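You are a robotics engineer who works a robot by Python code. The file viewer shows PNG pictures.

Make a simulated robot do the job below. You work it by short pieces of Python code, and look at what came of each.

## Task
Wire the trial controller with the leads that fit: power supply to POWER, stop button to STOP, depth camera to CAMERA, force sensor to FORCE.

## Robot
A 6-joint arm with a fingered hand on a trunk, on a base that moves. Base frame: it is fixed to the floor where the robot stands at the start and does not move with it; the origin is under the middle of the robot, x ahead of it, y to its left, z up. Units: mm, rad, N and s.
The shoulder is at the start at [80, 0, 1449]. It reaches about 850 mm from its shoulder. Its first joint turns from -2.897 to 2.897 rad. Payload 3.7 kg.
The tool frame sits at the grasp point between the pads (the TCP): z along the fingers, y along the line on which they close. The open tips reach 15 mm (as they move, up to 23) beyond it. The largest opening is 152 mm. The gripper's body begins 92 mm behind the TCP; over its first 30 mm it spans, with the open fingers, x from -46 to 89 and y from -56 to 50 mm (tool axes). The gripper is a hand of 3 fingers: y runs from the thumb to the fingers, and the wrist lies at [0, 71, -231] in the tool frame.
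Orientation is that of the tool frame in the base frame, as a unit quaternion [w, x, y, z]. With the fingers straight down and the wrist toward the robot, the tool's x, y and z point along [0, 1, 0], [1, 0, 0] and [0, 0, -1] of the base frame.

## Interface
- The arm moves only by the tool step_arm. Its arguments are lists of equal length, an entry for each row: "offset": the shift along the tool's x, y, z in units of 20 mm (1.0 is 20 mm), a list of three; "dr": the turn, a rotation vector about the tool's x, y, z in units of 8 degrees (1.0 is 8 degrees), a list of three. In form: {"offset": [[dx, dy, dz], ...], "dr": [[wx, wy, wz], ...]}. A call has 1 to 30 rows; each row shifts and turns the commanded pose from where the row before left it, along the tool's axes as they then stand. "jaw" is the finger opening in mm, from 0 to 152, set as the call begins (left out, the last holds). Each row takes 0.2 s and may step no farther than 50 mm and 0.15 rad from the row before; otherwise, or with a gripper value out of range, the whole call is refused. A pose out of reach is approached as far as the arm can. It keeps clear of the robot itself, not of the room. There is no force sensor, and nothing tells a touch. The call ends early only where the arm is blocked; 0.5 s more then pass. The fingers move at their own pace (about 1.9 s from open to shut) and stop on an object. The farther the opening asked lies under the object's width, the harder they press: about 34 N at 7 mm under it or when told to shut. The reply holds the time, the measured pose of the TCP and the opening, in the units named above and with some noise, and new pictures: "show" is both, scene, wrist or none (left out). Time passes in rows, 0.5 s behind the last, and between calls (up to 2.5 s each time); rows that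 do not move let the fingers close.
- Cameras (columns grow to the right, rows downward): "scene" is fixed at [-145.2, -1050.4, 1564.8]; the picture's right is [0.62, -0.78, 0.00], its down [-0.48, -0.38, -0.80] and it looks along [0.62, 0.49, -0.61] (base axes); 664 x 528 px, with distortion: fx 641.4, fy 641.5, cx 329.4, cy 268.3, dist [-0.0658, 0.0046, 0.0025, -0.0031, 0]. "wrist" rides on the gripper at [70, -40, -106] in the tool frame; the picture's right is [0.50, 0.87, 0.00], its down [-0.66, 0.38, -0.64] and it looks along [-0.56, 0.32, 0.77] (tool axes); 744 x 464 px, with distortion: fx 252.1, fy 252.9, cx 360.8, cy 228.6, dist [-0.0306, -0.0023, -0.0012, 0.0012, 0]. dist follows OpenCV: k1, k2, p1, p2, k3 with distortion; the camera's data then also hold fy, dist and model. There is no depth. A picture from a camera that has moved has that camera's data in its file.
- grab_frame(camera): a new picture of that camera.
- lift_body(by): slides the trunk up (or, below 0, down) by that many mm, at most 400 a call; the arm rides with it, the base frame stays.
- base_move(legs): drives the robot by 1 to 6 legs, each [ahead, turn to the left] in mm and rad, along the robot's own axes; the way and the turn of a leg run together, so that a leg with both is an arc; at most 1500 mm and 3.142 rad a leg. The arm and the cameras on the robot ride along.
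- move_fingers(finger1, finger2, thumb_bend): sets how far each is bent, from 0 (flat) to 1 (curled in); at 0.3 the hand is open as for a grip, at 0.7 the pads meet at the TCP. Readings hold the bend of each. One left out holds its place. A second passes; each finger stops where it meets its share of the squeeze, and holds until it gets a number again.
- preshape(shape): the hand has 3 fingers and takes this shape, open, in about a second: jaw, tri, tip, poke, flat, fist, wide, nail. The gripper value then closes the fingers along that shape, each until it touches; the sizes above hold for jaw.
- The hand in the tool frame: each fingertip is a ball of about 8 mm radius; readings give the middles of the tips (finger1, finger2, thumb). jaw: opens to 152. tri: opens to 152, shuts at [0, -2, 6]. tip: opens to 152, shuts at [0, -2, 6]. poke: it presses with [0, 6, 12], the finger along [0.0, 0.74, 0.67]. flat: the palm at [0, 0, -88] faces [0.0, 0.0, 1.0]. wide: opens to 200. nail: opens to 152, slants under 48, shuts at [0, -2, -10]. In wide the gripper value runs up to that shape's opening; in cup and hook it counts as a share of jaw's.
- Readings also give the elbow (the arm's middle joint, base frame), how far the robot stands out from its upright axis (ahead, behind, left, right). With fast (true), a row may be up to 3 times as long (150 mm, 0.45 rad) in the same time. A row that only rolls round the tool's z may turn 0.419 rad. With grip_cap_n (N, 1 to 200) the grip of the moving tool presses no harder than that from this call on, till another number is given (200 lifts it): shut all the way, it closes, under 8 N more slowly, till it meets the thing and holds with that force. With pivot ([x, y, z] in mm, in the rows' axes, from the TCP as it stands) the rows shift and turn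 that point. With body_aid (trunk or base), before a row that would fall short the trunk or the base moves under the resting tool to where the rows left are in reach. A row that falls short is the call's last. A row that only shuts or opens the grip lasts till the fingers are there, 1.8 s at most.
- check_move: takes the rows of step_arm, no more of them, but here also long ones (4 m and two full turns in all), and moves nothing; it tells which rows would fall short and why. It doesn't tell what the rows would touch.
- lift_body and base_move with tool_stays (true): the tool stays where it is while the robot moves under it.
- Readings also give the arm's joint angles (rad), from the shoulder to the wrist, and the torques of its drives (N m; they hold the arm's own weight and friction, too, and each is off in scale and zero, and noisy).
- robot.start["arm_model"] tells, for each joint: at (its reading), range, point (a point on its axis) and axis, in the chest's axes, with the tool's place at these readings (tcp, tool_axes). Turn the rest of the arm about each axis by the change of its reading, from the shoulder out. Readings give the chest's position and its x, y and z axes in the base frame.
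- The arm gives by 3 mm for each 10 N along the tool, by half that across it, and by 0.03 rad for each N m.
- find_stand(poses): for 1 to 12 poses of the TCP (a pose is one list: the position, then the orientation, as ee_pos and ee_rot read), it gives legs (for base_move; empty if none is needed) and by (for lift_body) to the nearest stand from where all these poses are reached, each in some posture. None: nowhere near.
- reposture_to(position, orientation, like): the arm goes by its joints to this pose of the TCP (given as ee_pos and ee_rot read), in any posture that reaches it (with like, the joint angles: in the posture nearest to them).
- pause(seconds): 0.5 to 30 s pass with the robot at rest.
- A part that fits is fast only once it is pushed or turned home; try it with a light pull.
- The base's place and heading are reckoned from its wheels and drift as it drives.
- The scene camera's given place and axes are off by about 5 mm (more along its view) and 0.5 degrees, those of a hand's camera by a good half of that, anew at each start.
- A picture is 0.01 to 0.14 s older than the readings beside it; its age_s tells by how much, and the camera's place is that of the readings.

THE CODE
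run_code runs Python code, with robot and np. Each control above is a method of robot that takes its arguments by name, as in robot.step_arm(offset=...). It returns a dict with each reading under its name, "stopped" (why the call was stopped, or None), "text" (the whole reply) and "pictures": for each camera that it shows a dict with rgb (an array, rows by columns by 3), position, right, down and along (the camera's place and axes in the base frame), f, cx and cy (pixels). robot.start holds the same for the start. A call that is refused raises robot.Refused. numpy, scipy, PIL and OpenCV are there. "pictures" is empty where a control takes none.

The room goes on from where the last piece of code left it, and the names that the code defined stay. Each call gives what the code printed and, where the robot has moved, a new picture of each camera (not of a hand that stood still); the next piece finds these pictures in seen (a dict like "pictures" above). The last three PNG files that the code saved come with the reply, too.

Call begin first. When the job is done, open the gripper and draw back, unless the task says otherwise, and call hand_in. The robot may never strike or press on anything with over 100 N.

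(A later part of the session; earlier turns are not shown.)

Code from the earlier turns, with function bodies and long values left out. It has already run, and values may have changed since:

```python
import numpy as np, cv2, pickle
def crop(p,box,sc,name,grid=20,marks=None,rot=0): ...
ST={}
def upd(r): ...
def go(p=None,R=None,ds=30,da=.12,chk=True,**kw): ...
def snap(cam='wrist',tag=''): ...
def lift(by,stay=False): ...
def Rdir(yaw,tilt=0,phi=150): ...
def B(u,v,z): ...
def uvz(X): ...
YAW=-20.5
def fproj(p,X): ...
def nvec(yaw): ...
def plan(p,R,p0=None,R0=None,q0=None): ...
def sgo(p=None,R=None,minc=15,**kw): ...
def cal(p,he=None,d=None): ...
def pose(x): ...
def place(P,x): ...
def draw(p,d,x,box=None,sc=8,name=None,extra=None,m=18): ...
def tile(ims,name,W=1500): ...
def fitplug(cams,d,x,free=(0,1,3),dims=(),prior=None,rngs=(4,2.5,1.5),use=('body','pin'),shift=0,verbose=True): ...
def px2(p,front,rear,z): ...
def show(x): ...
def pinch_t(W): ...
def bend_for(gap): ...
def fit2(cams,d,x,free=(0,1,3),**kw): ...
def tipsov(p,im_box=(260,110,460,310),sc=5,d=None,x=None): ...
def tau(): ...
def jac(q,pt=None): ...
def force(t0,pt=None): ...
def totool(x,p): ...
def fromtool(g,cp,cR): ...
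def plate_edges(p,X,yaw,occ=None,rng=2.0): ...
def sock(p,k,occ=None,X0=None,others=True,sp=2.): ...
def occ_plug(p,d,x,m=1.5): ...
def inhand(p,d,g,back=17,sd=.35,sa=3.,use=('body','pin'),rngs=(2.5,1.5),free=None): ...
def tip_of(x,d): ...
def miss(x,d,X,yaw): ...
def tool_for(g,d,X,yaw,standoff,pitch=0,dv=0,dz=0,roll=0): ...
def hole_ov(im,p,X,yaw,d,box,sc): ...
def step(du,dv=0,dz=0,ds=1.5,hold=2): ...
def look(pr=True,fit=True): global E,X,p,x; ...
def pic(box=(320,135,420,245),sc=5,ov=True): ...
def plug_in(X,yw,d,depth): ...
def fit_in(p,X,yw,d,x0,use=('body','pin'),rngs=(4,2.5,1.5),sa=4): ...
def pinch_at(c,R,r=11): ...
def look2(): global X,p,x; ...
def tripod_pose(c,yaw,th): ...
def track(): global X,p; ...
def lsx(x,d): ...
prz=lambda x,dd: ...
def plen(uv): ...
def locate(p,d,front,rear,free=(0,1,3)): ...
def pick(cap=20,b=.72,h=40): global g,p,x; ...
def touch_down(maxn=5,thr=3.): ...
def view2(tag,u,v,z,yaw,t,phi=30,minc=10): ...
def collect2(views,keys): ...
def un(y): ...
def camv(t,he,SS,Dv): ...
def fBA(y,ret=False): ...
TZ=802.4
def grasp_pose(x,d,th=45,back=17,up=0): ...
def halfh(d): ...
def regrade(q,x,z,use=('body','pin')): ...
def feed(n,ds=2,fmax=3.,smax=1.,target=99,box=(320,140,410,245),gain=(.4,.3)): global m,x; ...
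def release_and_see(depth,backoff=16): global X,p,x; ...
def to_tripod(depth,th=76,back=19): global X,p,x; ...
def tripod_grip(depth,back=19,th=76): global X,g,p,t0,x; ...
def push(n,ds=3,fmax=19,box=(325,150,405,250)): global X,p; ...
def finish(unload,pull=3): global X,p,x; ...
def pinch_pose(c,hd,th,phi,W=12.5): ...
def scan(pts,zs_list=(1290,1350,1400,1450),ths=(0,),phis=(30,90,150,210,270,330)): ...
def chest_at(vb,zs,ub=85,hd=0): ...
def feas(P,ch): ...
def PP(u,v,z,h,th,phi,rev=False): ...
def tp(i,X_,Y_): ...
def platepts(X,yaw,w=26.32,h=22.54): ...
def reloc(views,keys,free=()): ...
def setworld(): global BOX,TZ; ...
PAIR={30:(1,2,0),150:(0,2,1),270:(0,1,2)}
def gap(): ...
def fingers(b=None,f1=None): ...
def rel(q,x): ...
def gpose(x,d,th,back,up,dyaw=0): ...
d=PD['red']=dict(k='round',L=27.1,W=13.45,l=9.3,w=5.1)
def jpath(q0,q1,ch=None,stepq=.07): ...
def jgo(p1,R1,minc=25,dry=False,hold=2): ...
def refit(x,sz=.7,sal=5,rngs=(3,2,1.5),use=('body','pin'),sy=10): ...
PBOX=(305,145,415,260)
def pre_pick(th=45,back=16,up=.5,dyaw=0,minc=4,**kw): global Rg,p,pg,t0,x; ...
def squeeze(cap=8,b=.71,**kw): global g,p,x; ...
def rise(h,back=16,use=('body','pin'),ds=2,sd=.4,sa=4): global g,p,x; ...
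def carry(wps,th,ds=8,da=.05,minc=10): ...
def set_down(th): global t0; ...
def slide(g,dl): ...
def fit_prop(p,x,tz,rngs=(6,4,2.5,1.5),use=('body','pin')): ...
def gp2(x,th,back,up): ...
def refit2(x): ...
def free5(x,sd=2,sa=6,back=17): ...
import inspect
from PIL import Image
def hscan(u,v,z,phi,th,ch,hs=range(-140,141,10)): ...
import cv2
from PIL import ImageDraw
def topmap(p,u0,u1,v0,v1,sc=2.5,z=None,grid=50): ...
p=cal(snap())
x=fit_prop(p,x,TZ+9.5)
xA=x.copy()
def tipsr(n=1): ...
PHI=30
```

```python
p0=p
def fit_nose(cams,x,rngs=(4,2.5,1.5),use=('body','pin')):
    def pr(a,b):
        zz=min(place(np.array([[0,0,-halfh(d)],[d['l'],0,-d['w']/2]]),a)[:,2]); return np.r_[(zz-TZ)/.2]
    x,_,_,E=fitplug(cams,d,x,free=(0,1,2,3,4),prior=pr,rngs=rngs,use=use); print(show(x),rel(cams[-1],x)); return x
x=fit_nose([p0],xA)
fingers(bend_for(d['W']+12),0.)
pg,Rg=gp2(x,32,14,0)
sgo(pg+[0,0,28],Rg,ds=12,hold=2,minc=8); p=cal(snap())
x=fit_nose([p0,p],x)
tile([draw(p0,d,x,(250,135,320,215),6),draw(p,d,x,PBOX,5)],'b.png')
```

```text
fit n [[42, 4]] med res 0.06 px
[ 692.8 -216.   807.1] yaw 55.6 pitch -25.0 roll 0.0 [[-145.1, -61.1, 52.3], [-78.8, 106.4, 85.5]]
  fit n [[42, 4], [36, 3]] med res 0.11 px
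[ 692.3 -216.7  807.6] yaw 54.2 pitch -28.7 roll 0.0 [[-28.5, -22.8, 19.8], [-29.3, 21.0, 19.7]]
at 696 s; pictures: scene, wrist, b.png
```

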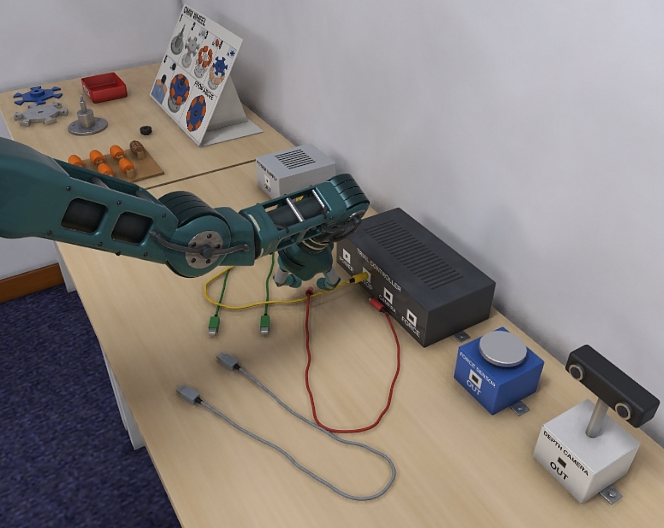

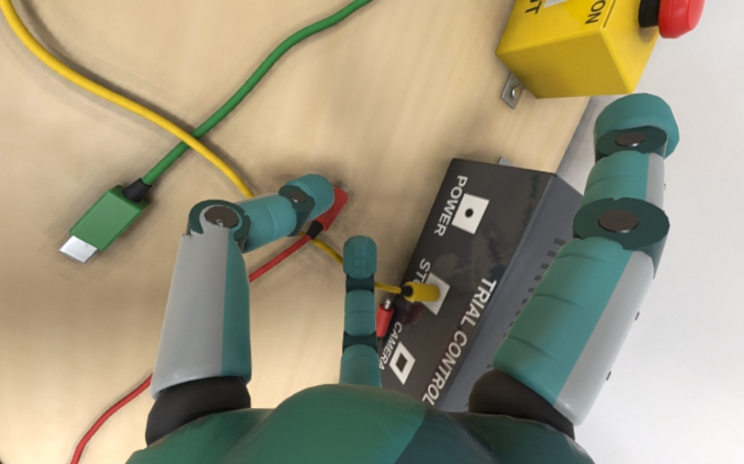

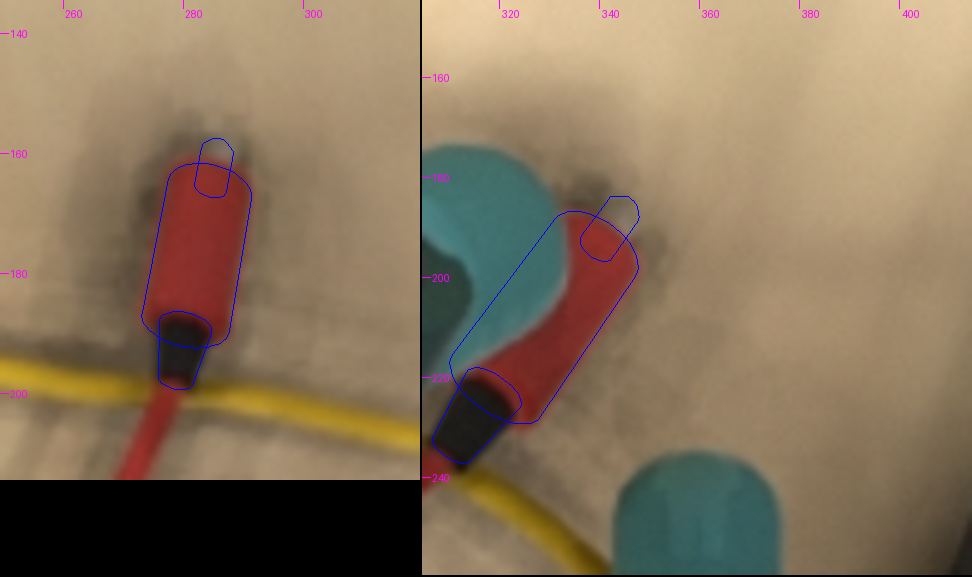

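```python
th=28
pg,Rg=gp2(x,th,14,0); print(plan(pg,Rg))
sgo(pg+[0,0,14],Rg,ds=5,minc=5); fingers(bend_for(d['W']+6)); t0=tau()
go(pg+[0,0,3],Rg,ds=3,hold=2); p=cal(snap()); print(force(t0))
x=fit_nose([p0,p],x)
tile([draw(p,d,x,PBOX,6),crop(p,(280,130,420,290),5,None)],'b.png')
```

```text
(np.float64(0.2202764200083771), np.float64(2.8614198605669117), array([-0.155,  0.943,  0.   ,  0.323,  0.461, -1.652,  0.046]))
[ 0.1 -0.6  1.2]
  fit n [[42, 1], [64, 7]] med res 0.34 px
[ 694.6 -214.8  807.2] yaw 51.0 pitch -25.0 roll 0.0 [[-18.7, -18.5, 1.7], [-20.4, 17.4, 0.6]]
at 700 s; pictures: scene, wrist, b.png
```

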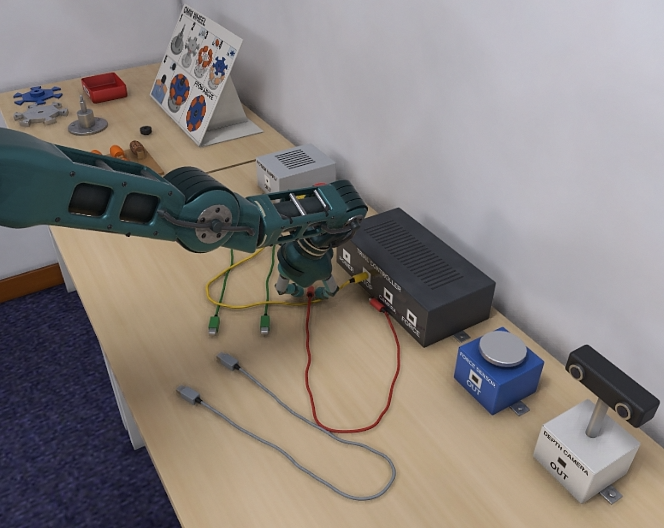

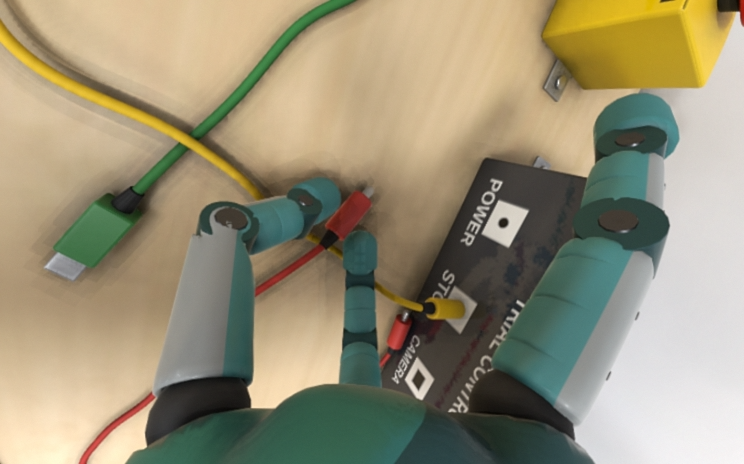

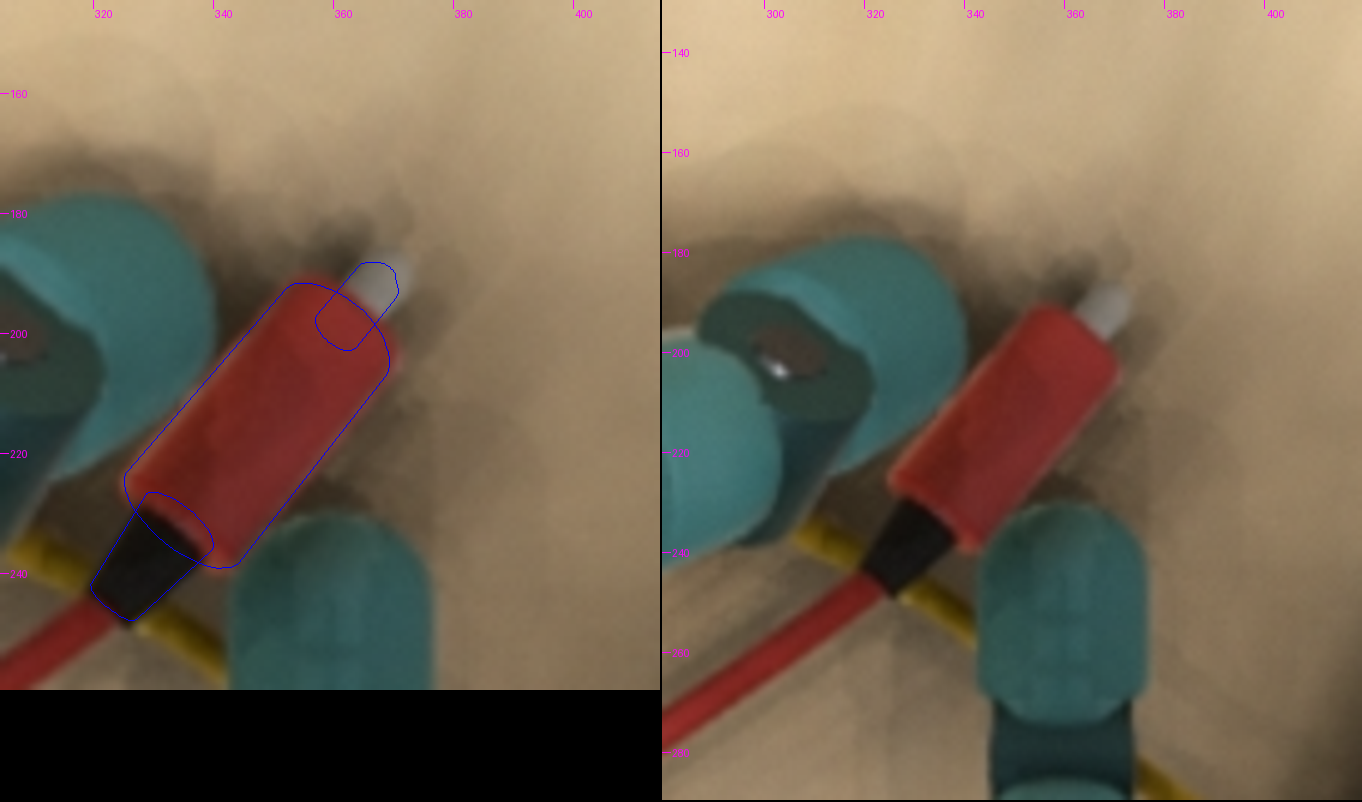

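```python
x=fit_nose([p],x)
im1=draw(p,d,x,PBOX,4.5)
pg,Rg=gp2(x,th,14,0)
fingers(bend_for(d['W']+2.5))
go(pg+[0,0,0.5],Rg,ds=2,hold=2); p=cal(snap()); print(force(t0))
x=fit_nose([p],x)
tile([im1,draw(p,d,x,PBOX,4.5),crop(p,PBOX,4.5,None)],'b.png')
```

```text
fit n [[64, 14]] med res 0.28 px
[ 695.2 -213.8  807.3] yaw 54.8 pitch -18.5 roll 0.0 [[-20.6, -17.5, 2.9], [-20.1, 18.4, 2.8]]
Traceback (most recent call last):
  File "code118", line 5, in <module>
    go(pg+[0,0,0.5],Rg,ds=2,hold=2); p=cal(snap()); print(force(t0))
    ~~^^^^^^^^^^^^^^^^^^^^^^^^^^^^^
RuntimeError: no ik at 1/5
at 701 s; pictures: scene, wrist
```

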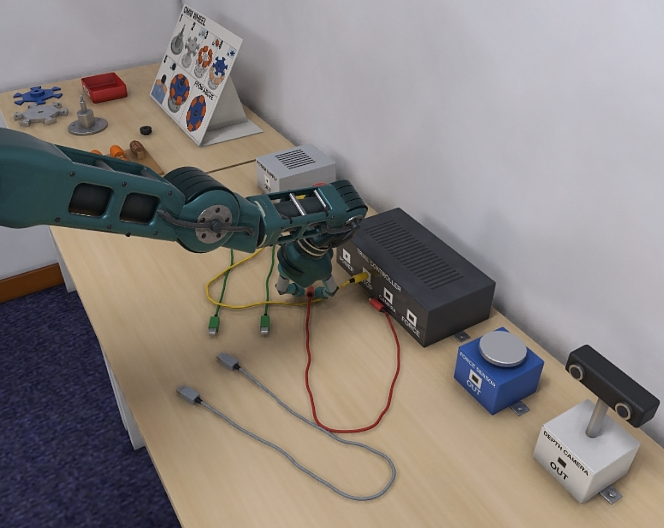

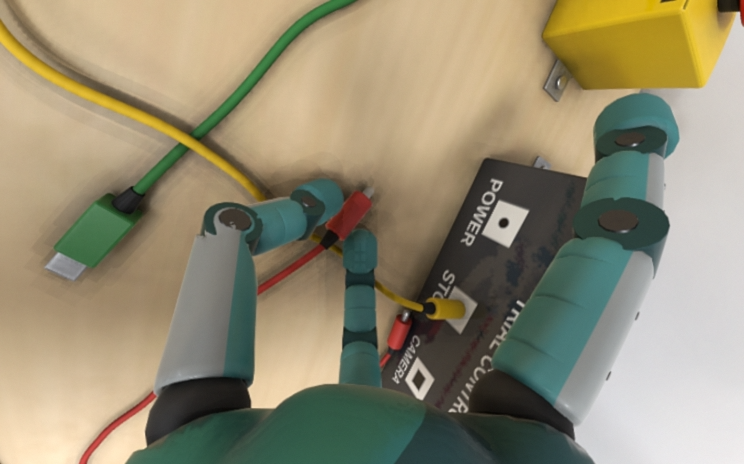

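```python
ch2=(ST['ch'][0]+[0,0,-50],ST['ch'][1])
print(feas([(pg+[0,0,25],Rg),(pg,Rg),PP(640,-170,830,30,40,30),PP(620,-170,830,0,45,30),PP(700,-180,808,0,45,30),PP(775,-201,839,0,45,30)],ch2))
fingers(bend_for(d['W']+6))
go(ST['cp']+[0,0,22],ds=4); lift(-50,True); print(ST['ch'][0],ST['q'].round(2))
go(pg+[0,0,22],Rg,ds=4); go(pg+[0,0,4],Rg,ds=3,hold=2); p=cal(snap()); t0=tau()
x=fit_nose([p],x)
tile([draw(p,d,x,PBOX,6),crop(p,PBOX,6,None)],'b.png')
```

```text
None
[ -60.2 -399.5 1292.4] [-0.16  0.8   0.    0.86  0.51 -1.99  0.23]
  fit n [[61, 7]] med res 0.30 px
[ 693.2 -215.6  807.7] yaw 48.9 pitch -29.1 roll 0.0 [[-12.6, -19.9, 0.8], [-16.5, 17.4, -1.7]]
at 708 s; pictures: scene, wrist, b.png
```

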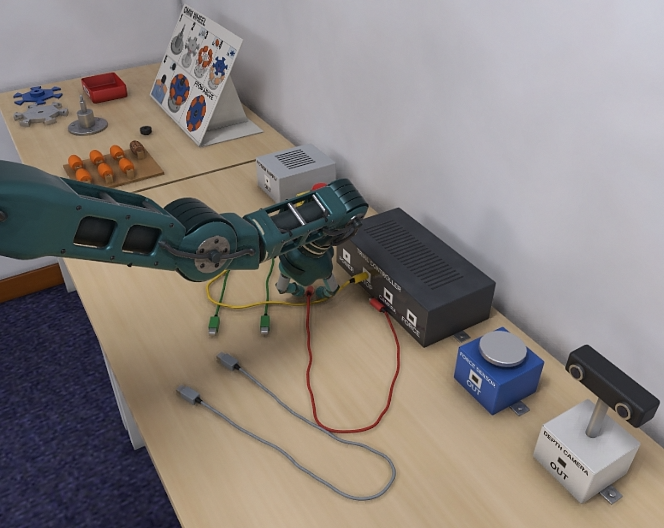

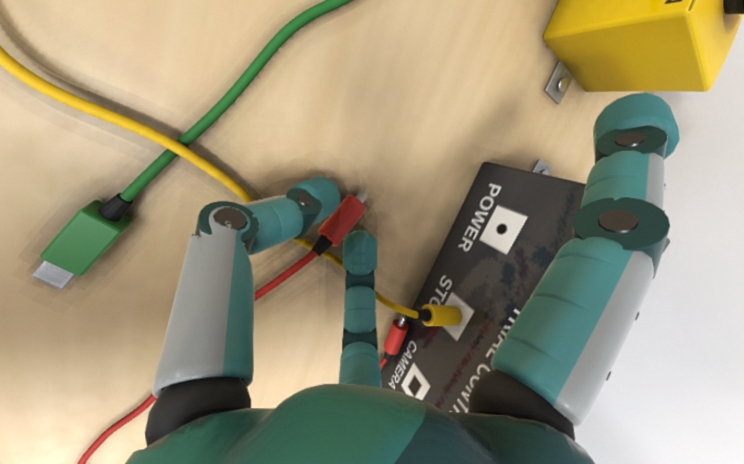

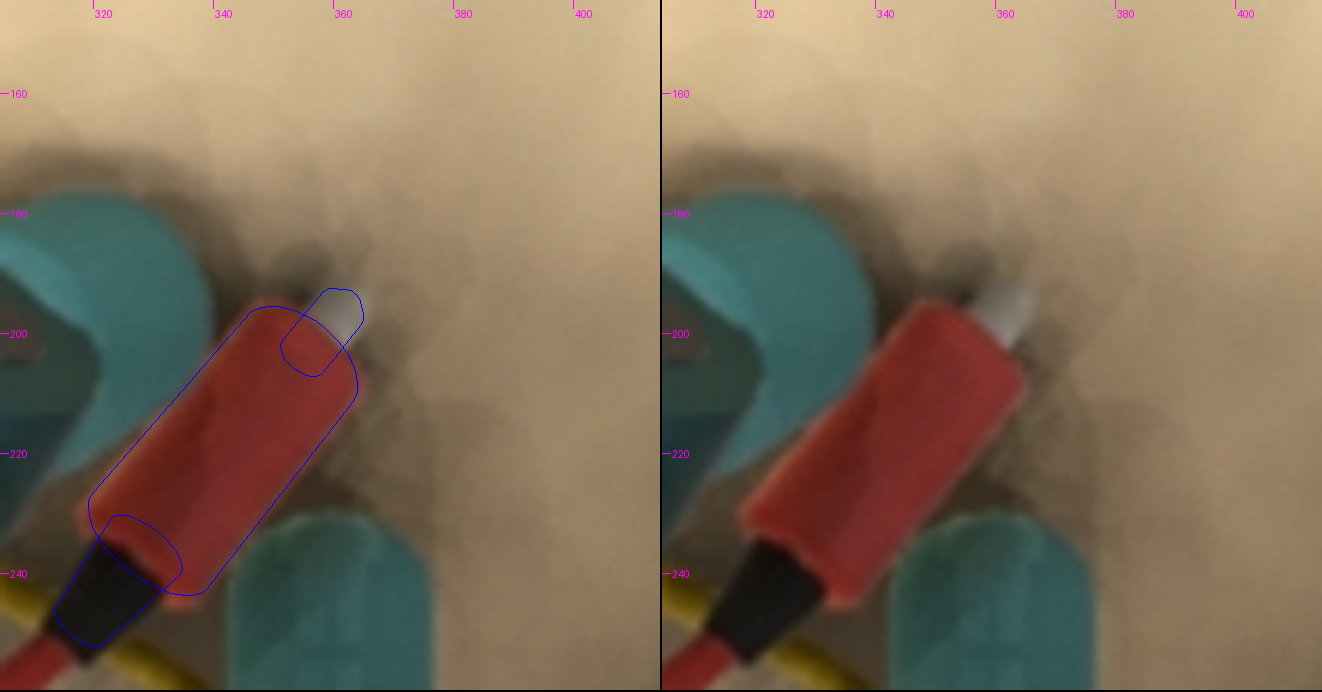

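```python
ims=[]
for cams in ([p],[p0,p]):
    x1=x.copy(); x1[4]=np.radians(-10); c=x1[:3]-p['position']; x1[:3]-=c/np.linalg.norm(c)*6
    x1,_,_,E=fitplug(cams,d,x1,free=(0,1,2,3,4),rngs=(5,4,2.5,1.5,1.5)); print(show(x1),rel(p,x1))
    ims.append(draw(p,d,x1,PBOX,4.5))
ims.append(draw(p0,d,x1,(250,135,320,215),6.4))
tile(ims,'b.png')
s=robot.grab_frame(camera='scene')['pictures']['scene']
crop(s,(260,250,400,340),9,'a.png')
```

```text
fit n [[61, 8]] med res 0.10 px
[ 690.7 -214.3  812.7] yaw 51.8 pitch -24.9 roll 0.0 [[-11.0, -22.1, -3.0], [-13.3, 15.3, -4.4]]
  fit n [[42, 0], [64, 8]] med res 0.32 px
[ 692.4 -214.5  809.7] yaw 58.1 pitch -16.5 roll 0.0 [[-15.0, -19.2, 0.6], [-13.6, 18.4, 0.7]]
at 708 s; pictures: b.png, a.png
```

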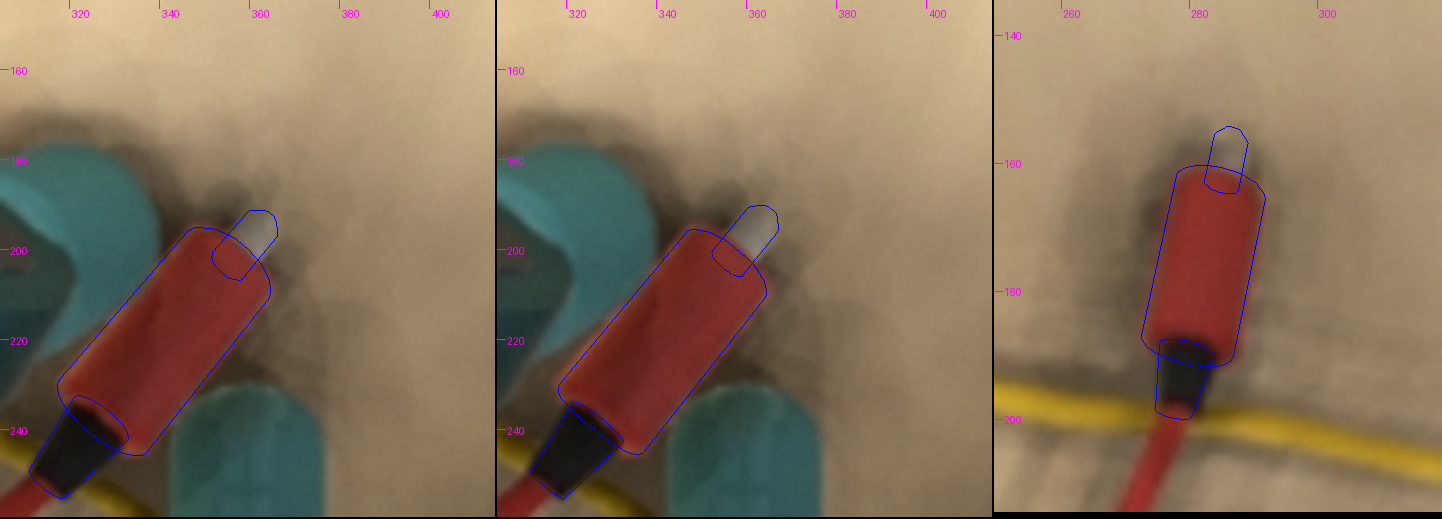

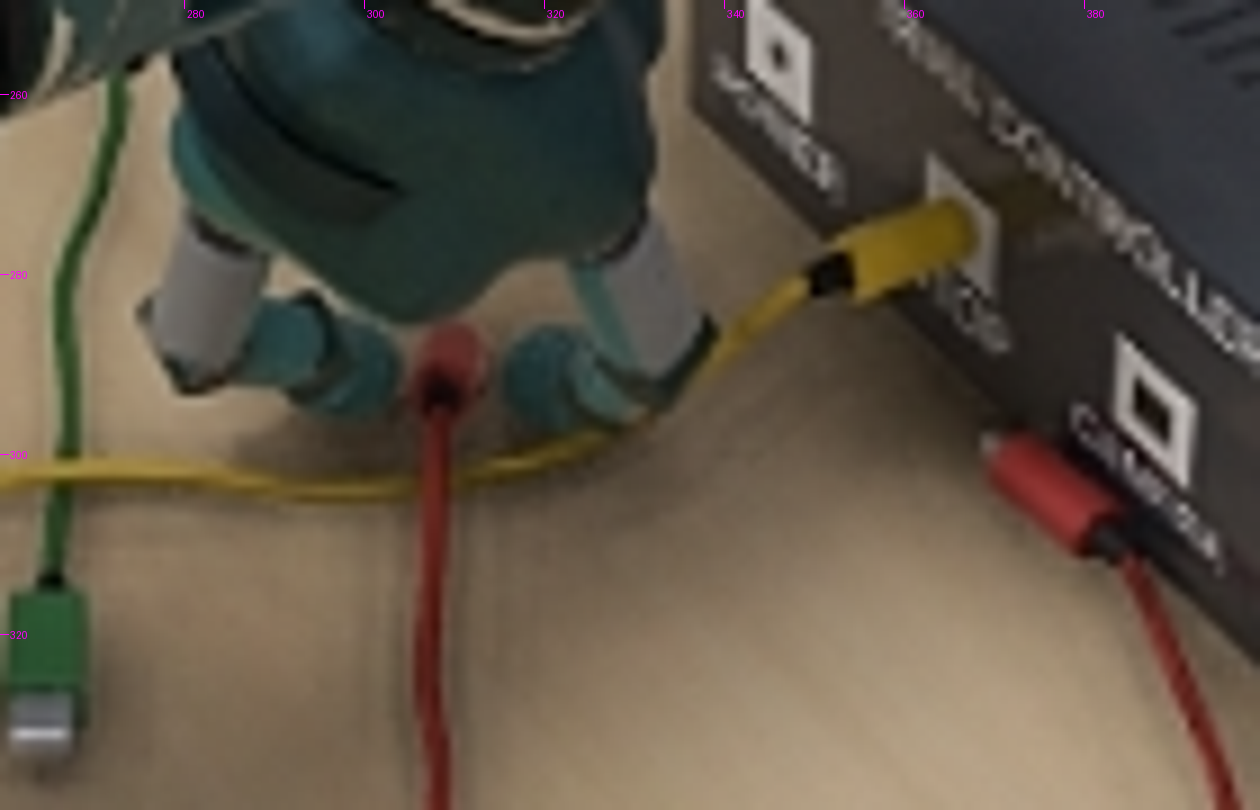

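```python
def scrop(box,sc=7):
    s=robot.grab_frame(camera='scene')['pictures']['scene']; return crop(s,box,sc,None)
x=x1
step_=np.cross([0,0,1],nvec(x[3]))
go(ST['cp']+[0,0,.7]-step_*.7,ds=1,hold=1,grip_cap_n=200)
ims=[]
for gp_ in (d['W']+1,d['W']-1.5,d['W']-3.5):
    fingers(bend_for(gp_)); print(gp_,tipsr(),gap())
    p=cal(snap()); ims.append(crop(p,PBOX,4,None)); ims.append(scrop((285,275,335,305),9))
tile([ims[0],ims[2],ims[4],ims[1],ims[3],ims[5]],'b.png')
```

```text
14.45 ([(113.5, 0.3, -12.2), (18.0, -0.1, 6.4), (18.8, -0.7, 6.0)], [0.04, 0.65, 0.65]) 15.6
11.95 ([(113.5, 0.3, -12.2), (18.0, -0.1, 6.4), (18.8, -0.7, 6.0)], [0.04, 0.65, 0.65]) 15.6
9.95 ([(113.5, 0.3, -12.2), (16.4, -0.4, 6.1), (15.6, 0.4, 6.0)], [0.04, 0.66, 0.66]) 12.1
at 711 s; pictures: scene, wrist, b.png
```

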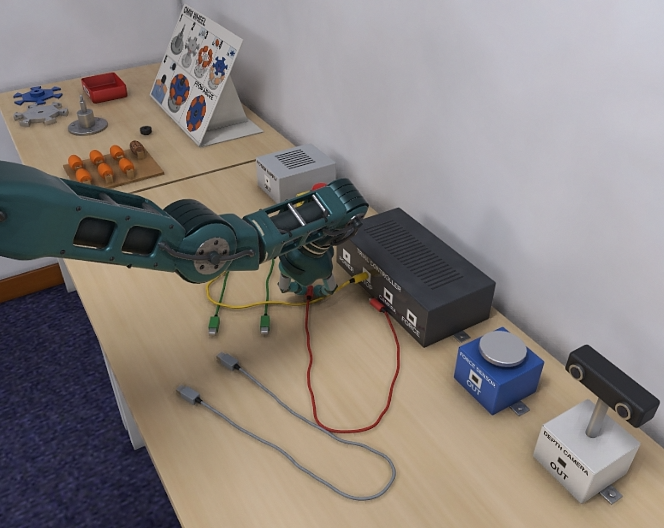

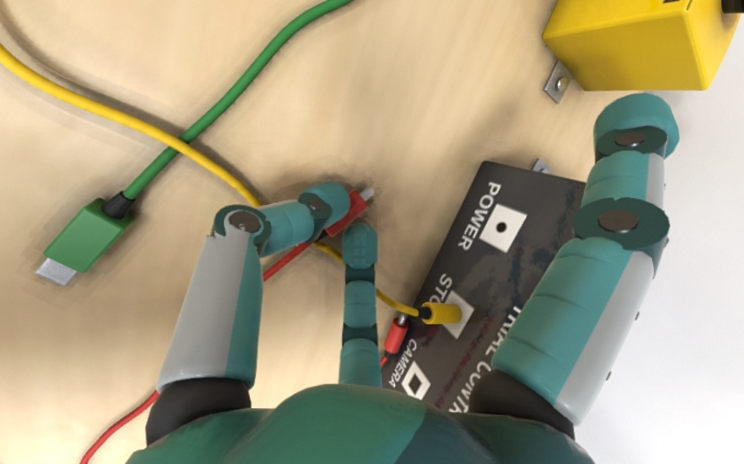

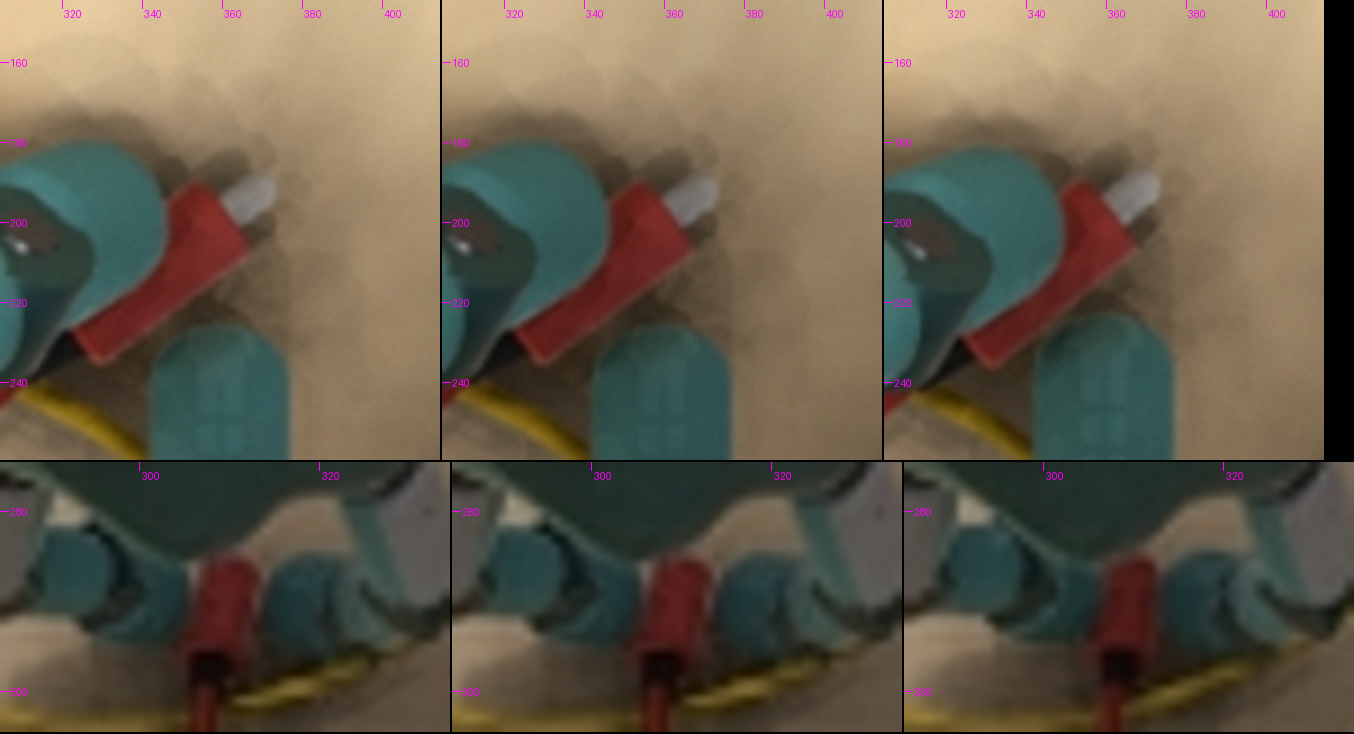

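```python
fingers(bend_for(d['W']+12)); p=cal(snap())
x=locate(p,d,(360,198),(327,230)); print(rel(p,x))
draw(p,d,x,PBOX,6).save('b.png')
for zs in (1290,1310,1327,1345,1360):
    ch2=(np.r_[ST['ch'][0][:2],zs],ST['ch'][1])
    for th in (35,40,45):
        pg,Rg=gpose(x,d,th,15,0)
        r=feas([(pg+[0,0,25],Rg),(pg,Rg),PP(660,-170,825,30,th,30),PP(620,-170,825,0,45,30),PP(700,-180,808,0,45,30),PP(775,-201,839,0,45,30)],ch2)
        print(zs,th,r and r[0])
```

```text
fit n [[67, 21]] med res 0.34 px
[ 696.3 -212.1  807.6] yaw 55.4 pitch 0.0 roll 0.0
[[-19.7, -21.0, 7.1], [-20.1, 20.4, 6.9]]
1290 35 0.06
1290 40 0.08
1290 45 0.11
1310 35 0.13
1310 40 0.15
1310 45 0.18
1327 35 0.2
1327 40 0.21
1327 45 0.24
1345 35 None
1345 40 0.26
1345 45 0.31
1360 35 None
1360 40 None
1360 45 None
at 712 s; pictures: scene, wrist, b.png
```

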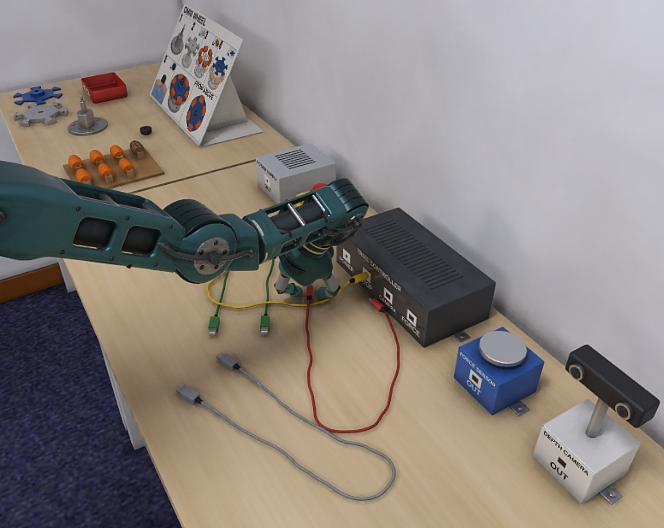

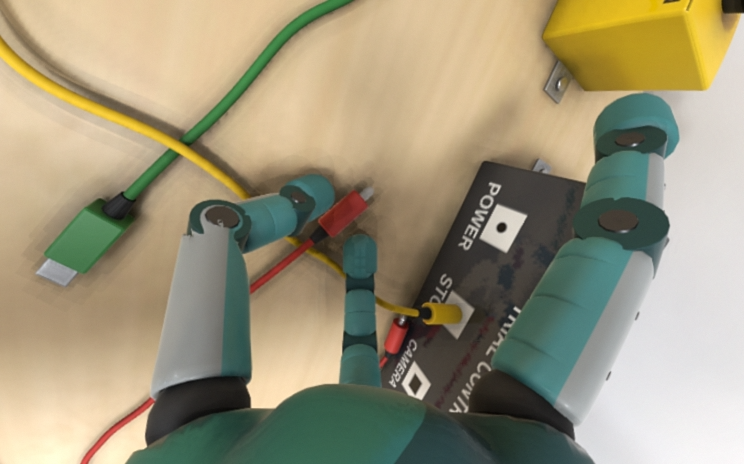

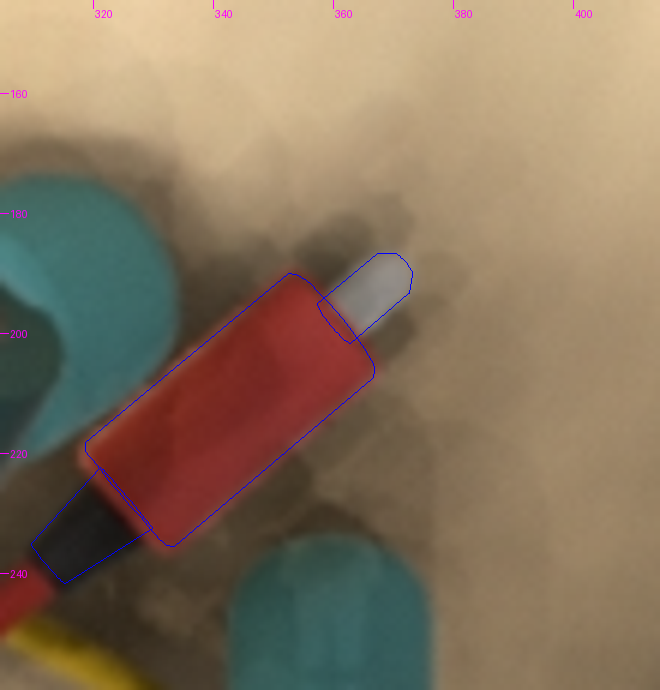

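```python
def fit_free(p,x,sz=1.5,sp=6,rngs=(4,2.5,1.5,1.5),use=('body','pin')):
    def pr(a,b):
        zz=min(place(np.array([[0,0,-halfh(d)],[-d['L'],0,-halfh(d)]]),a)[:,2]); return np.r_[(zz-TZ)/sz,a[4]/np.radians(sp)]
    x,_,_,E=fitplug([p],d,x,free=(0,1,2,3,4),prior=pr,rngs=rngs,use=use); print(show(x),rel(p,x)); return x
go(ST['cp']+[0,0,20],ds=4); lift(28,True); print(ST['ch'][0])
th=35
pg,Rg=gpose(x,d,th,15,0)
sgo(pg+[0,0,22],Rg,ds=6,da=.05,minc=5); fingers(bend_for(d['W']+6)); go(pg+[0,0,9],Rg,ds=4,hold=2); t0=tau(); p=cal(snap()); x=fit_free(p,x)
im1=draw(p,d,x,PBOX,4.5)
pg,Rg=gp2(x,th,15,0)
go(pg+[0,0,2.5],Rg,ds=2,hold=2); p=cal(snap()); print(force(t0)); x=fit_free(p,x)
tile([im1,draw(p,d,x,PBOX,4.5),scrop((280,275,340,320),8)],'b.png')
```

```text
[ -59.6 -399.6 1320.1]
  fit n [[7, 6]] med res 0.33 px
[ 690.5 -208.2  812. ] yaw 62.2 pitch 7.7 roll 0.0 [[-18.9, -24.1, 6.2], [-15.2, 14.4, 4.5]]
[-0.2 -0.4 -1.2]
  fit n [[53, 18]] med res 0.12 px
[ 688.1 -207.2  808.1] yaw 61.2 pitch -2.8 roll 0.0 [[-16.0, -22.2, 2.3], [-17.2, 15.8, 2.3]]
at 721 s; pictures: scene, wrist, b.png
```

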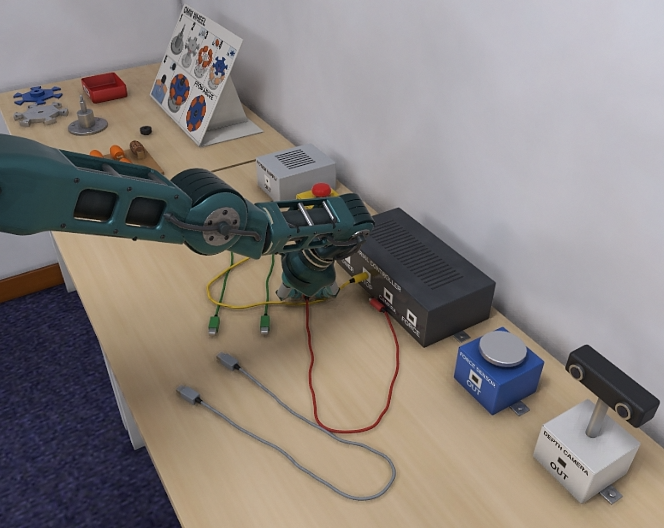

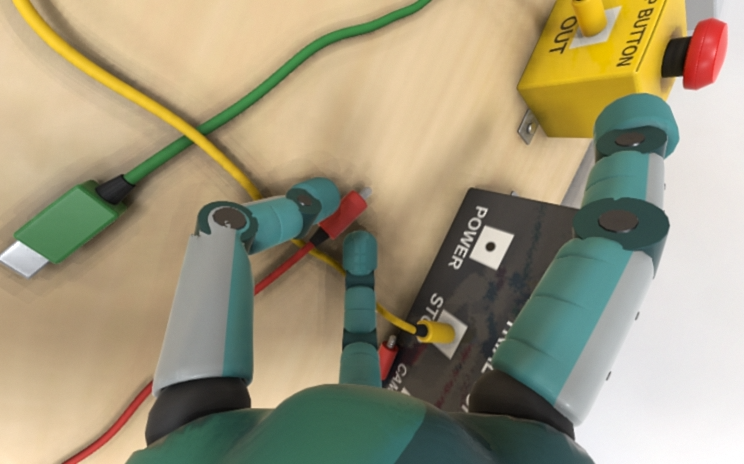

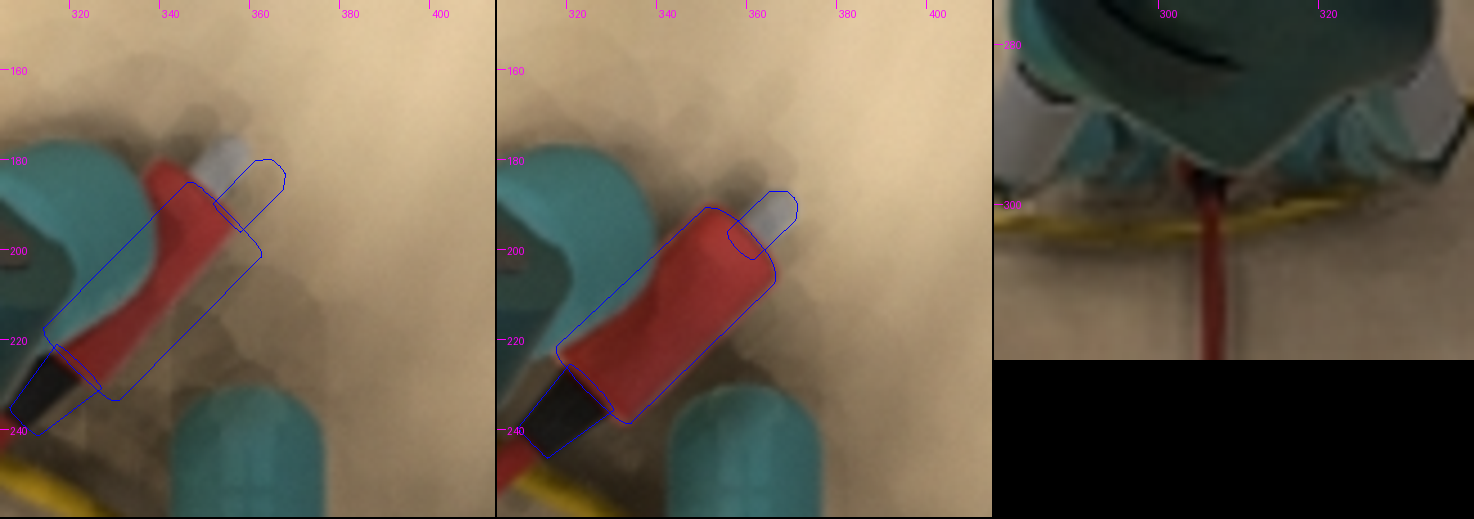

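```python
pg,Rg=gp2(x,th,15,0)
fingers(bend_for(d['W']+1))
go(pg+[0,0,.3],Rg,ds=1.5,hold=1); p=cal(snap()); print(force(t0),gap()); x=fit_free(p,x); im1=draw(p,d,x,PBOX,4.5)
pg,Rg=gp2(x,th,15,0); print((pg-ST['cp']).round(1))
if np.linalg.norm(pg-ST['cp'])<2.5:
    fingers(bend_for(d['W']-4.5)); print(tipsr(),gap(),force(t0))
    p=cal(snap()); x=fit_free(p,x)
tile([im1,draw(p,d,x,PBOX,4.5),scrop((280,275,340,320),8)],'b.png')
```

```text
[ 0.7 -0.5  2.1] 13.7
  fit n [[40, 18]] med res 0.08 px
[ 686.9 -207.   807.7] yaw 60.5 pitch -3.0 roll 0.0 [[-14.6, -16.5, 0.4], [-15.0, 13.2, 0.4]]
[-1.2  0.7 -0.7]
([(113.5, 0.3, -12.2), (14.9, 0.4, 5.3), (18.7, -0.1, 3.5)], [0.04, 0.67, 0.63]) 12.9 [ 0.5 -1.2  1.3]
  fit n [[39, 20]] med res 0.09 px
[ 683.8 -205.3  808.9] yaw 65.5 pitch -3.4 roll 0.0 [[-16.1, -16.1, -0.1], [-16.3, 12.8, 0.4]]
at 725 s; pictures: scene, wrist, b.png
```

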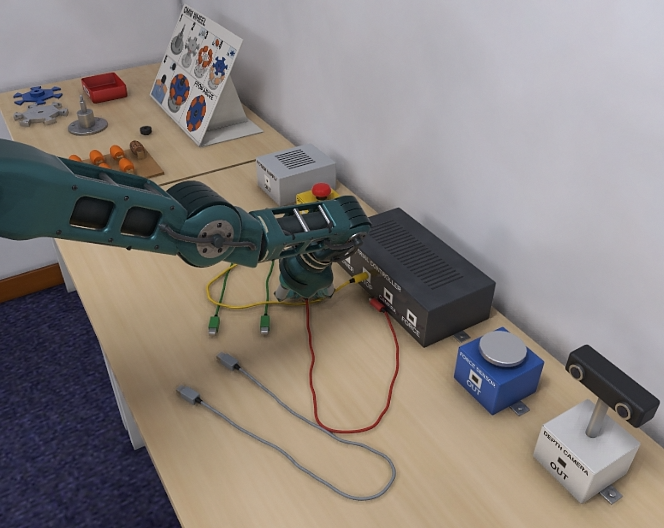

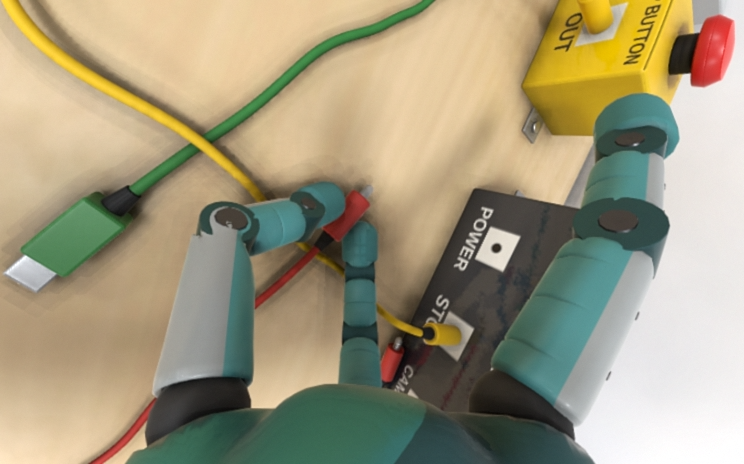

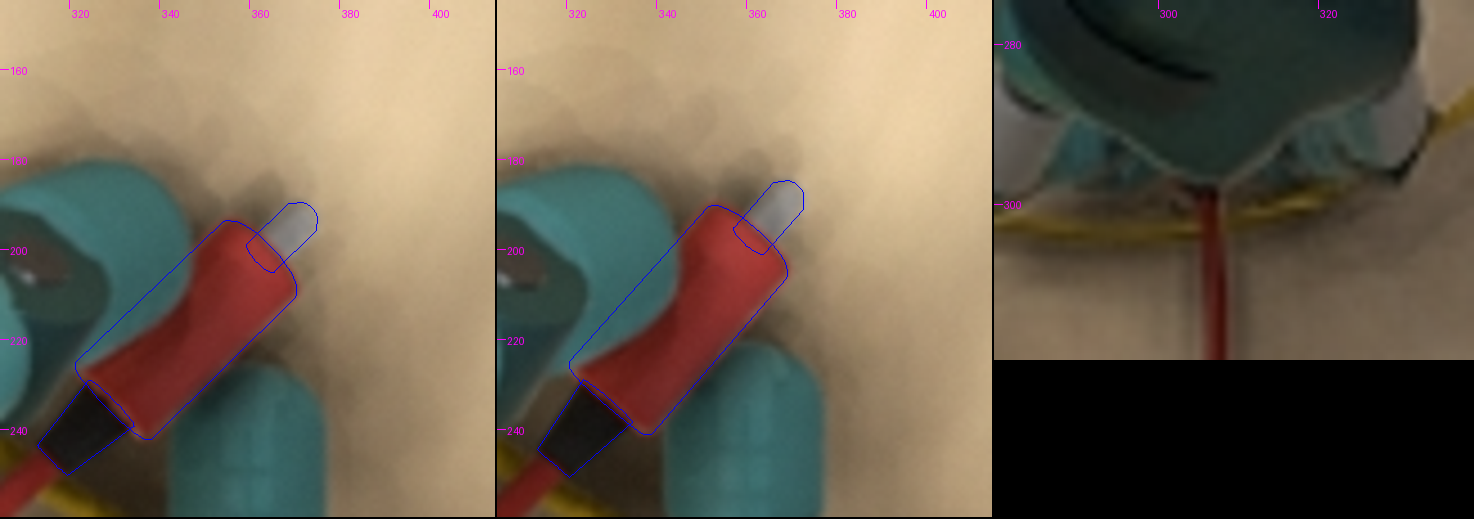

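```python
upd(robot.pause(seconds=.5)); print(tipsr(),gap())
fingers(bend_for(d['W']-5)); print(bend_for(d['W']-5),tipsr(),gap(),force(t0))
p=cal(snap()); x=fit_free(p,x)
tile([draw(p,d,x,PBOX,4.5),crop(p,PBOX,4.5,None),scrop((280,275,340,320),8)],'b.png')
```

```text
([(113.5, 0.3, -12.2), (19.4, -0.2, 5.4), (11.1, -0.2, 9.4)], [0.04, 0.64, 0.7]) 11.0
0.6697584032356496 ([(113.5, 0.3, -12.2), (21.0, -0.9, 5.3), (13.8, 0.5, 7.3)], [0.04, 0.64, 0.68]) 15.1 [0.5 0.5 1.9]
  fit n [[38, 18]] med res 0.12 px
[ 689.  -208.2  808. ] yaw 57.9 pitch -1.3 roll 0.0 [[-15.3, -18.3, 0.4], [-13.3, 12.7, 0.7]]
at 727 s; pictures: scene, wrist, b.png
```

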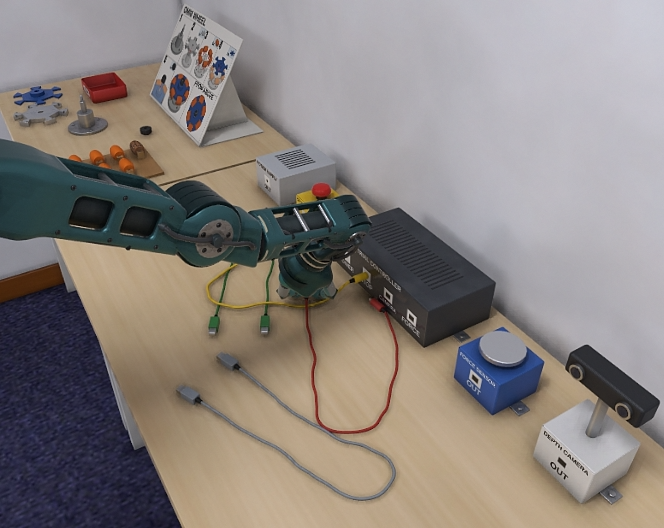

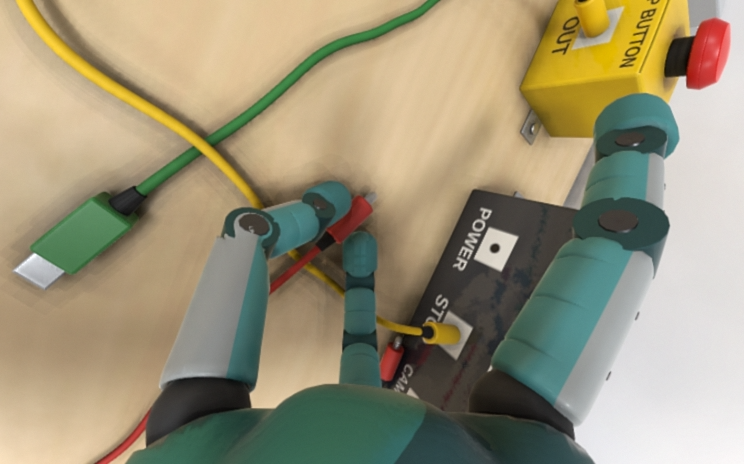

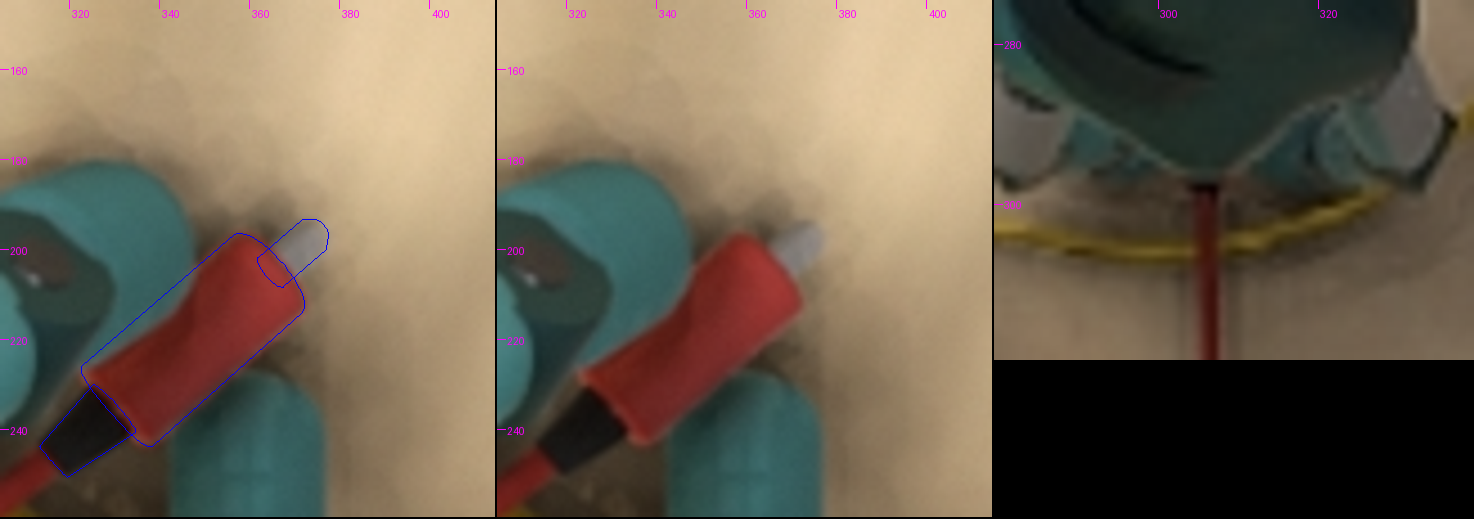

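```python
for i in range(8):
    upd(robot.pause(seconds=.5)); print(ST['r']['clock'],tipsr()[0][1:],tipsr()[1],gap())
```

```text
728.0 [(15.0, 0.1, 7.5), (15.0, -0.3, 8.3)] [0.04, 0.66, 0.68] 9.8
728.6 [(12.2, -0.5, 4.3), (16.0, -0.1, 8.4)] [0.04, 0.69, 0.68] 9.0
729.2 [(14.5, 0.5, 7.7), (16.2, 0.4, 8.4)] [0.04, 0.66, 0.68] 10.5
729.8 [(17.0, 0.4, 6.0), (16.2, 0.4, 8.4)] [0.04, 0.66, 0.68] 12.8
730.4 [(11.0, -0.4, 7.0), (15.5, 0.1, 9.2)] [0.04, 0.68, 0.68] 7.4
731.0 [(19.4, 0.4, 6.2), (15.1, -0.2, 8.3)] [0.04, 0.64, 0.68] 13.8
731.6 [(16.2, -0.1, 7.0), (15.1, -0.2, 8.3)] [0.04, 0.66, 0.68] 11.1
732.2 [(12.8, 0.5, 5.0), (16.5, -0.1, 8.8)] [0.04, 0.68, 0.68] 9.4
at 732 s; pictures: scene, wrist
```

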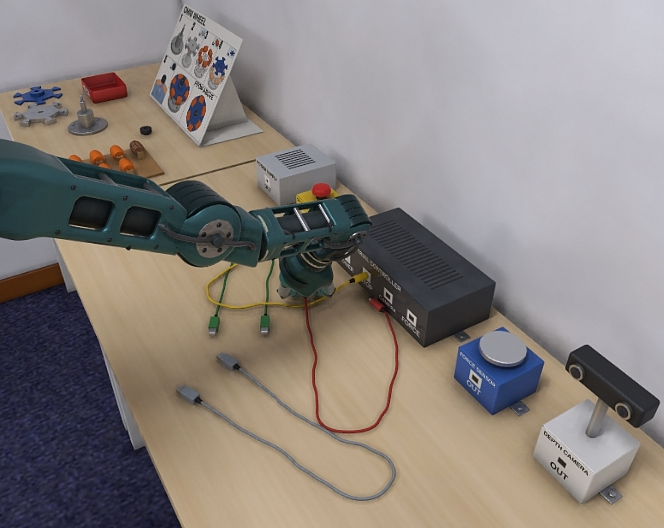

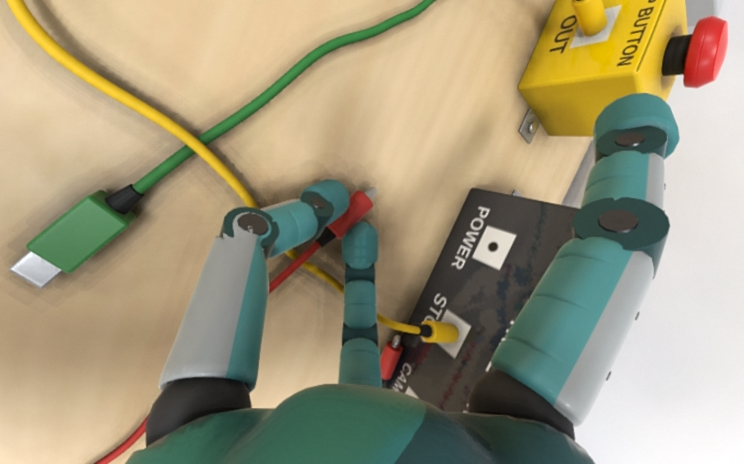

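```python
def samp(n=4):
    for i in range(n):
        upd(robot.pause(seconds=.5)); print(ST['r']['clock'],[t_ for i_,t_ in enumerate(tipsr()[0]) if i_ in PAIR[PHI][:2]],gap())
fingers(bend_for(d['W']+4)); samp(2)
p=cal(snap()); x=fit_free(p,x)
pg,Rg=gp2(x,th,15,0); go(pg+[0,0,.3],Rg,ds=1.5,hold=1,grip_cap_n=11); print(force(t0))
fingers(bend_for(d['W']+1)); p=cal(snap()); x=fit_free(p,x); im1=draw(p,d,x,PBOX,4.5)
fingers(.715); samp(6)
p=cal(snap()); x=fit_free(p,x)
tile([im1,draw(p,d,x,PBOX,4.5),scrop((280,275,340,320),8)],'b.png')
```

```text
734.5 [(18.8, -0.1, 7.7), (28.0, 0.6, 7.9)] 25.1
735.0 [(18.8, -0.1, 7.7), (28.0, 0.6, 7.9)] 25.1
  fit n [[8, 6]] med res 0.18 px
[ 687.  -204.4  808. ] yaw 66.4 pitch -0.3 roll 0.0 [[-18.6, -17.0, -1.1], [-18.2, 24.0, -3.7]]
Traceback (most recent call last):
  File "code127", line 6, in <module>
    pg,Rg=gp2(x,th,15,0); go(pg+[0,0,.3],Rg,ds=1.5,hold=1,grip_cap_n=11); print(force(t0))
                          ~~^^^^^^^^^^^^^^^^^^^^^^^^^^^^^^^^^^^^^^^^^^^^
RuntimeError: no ik at 0/2
at 735 s; pictures: scene, wrist
```

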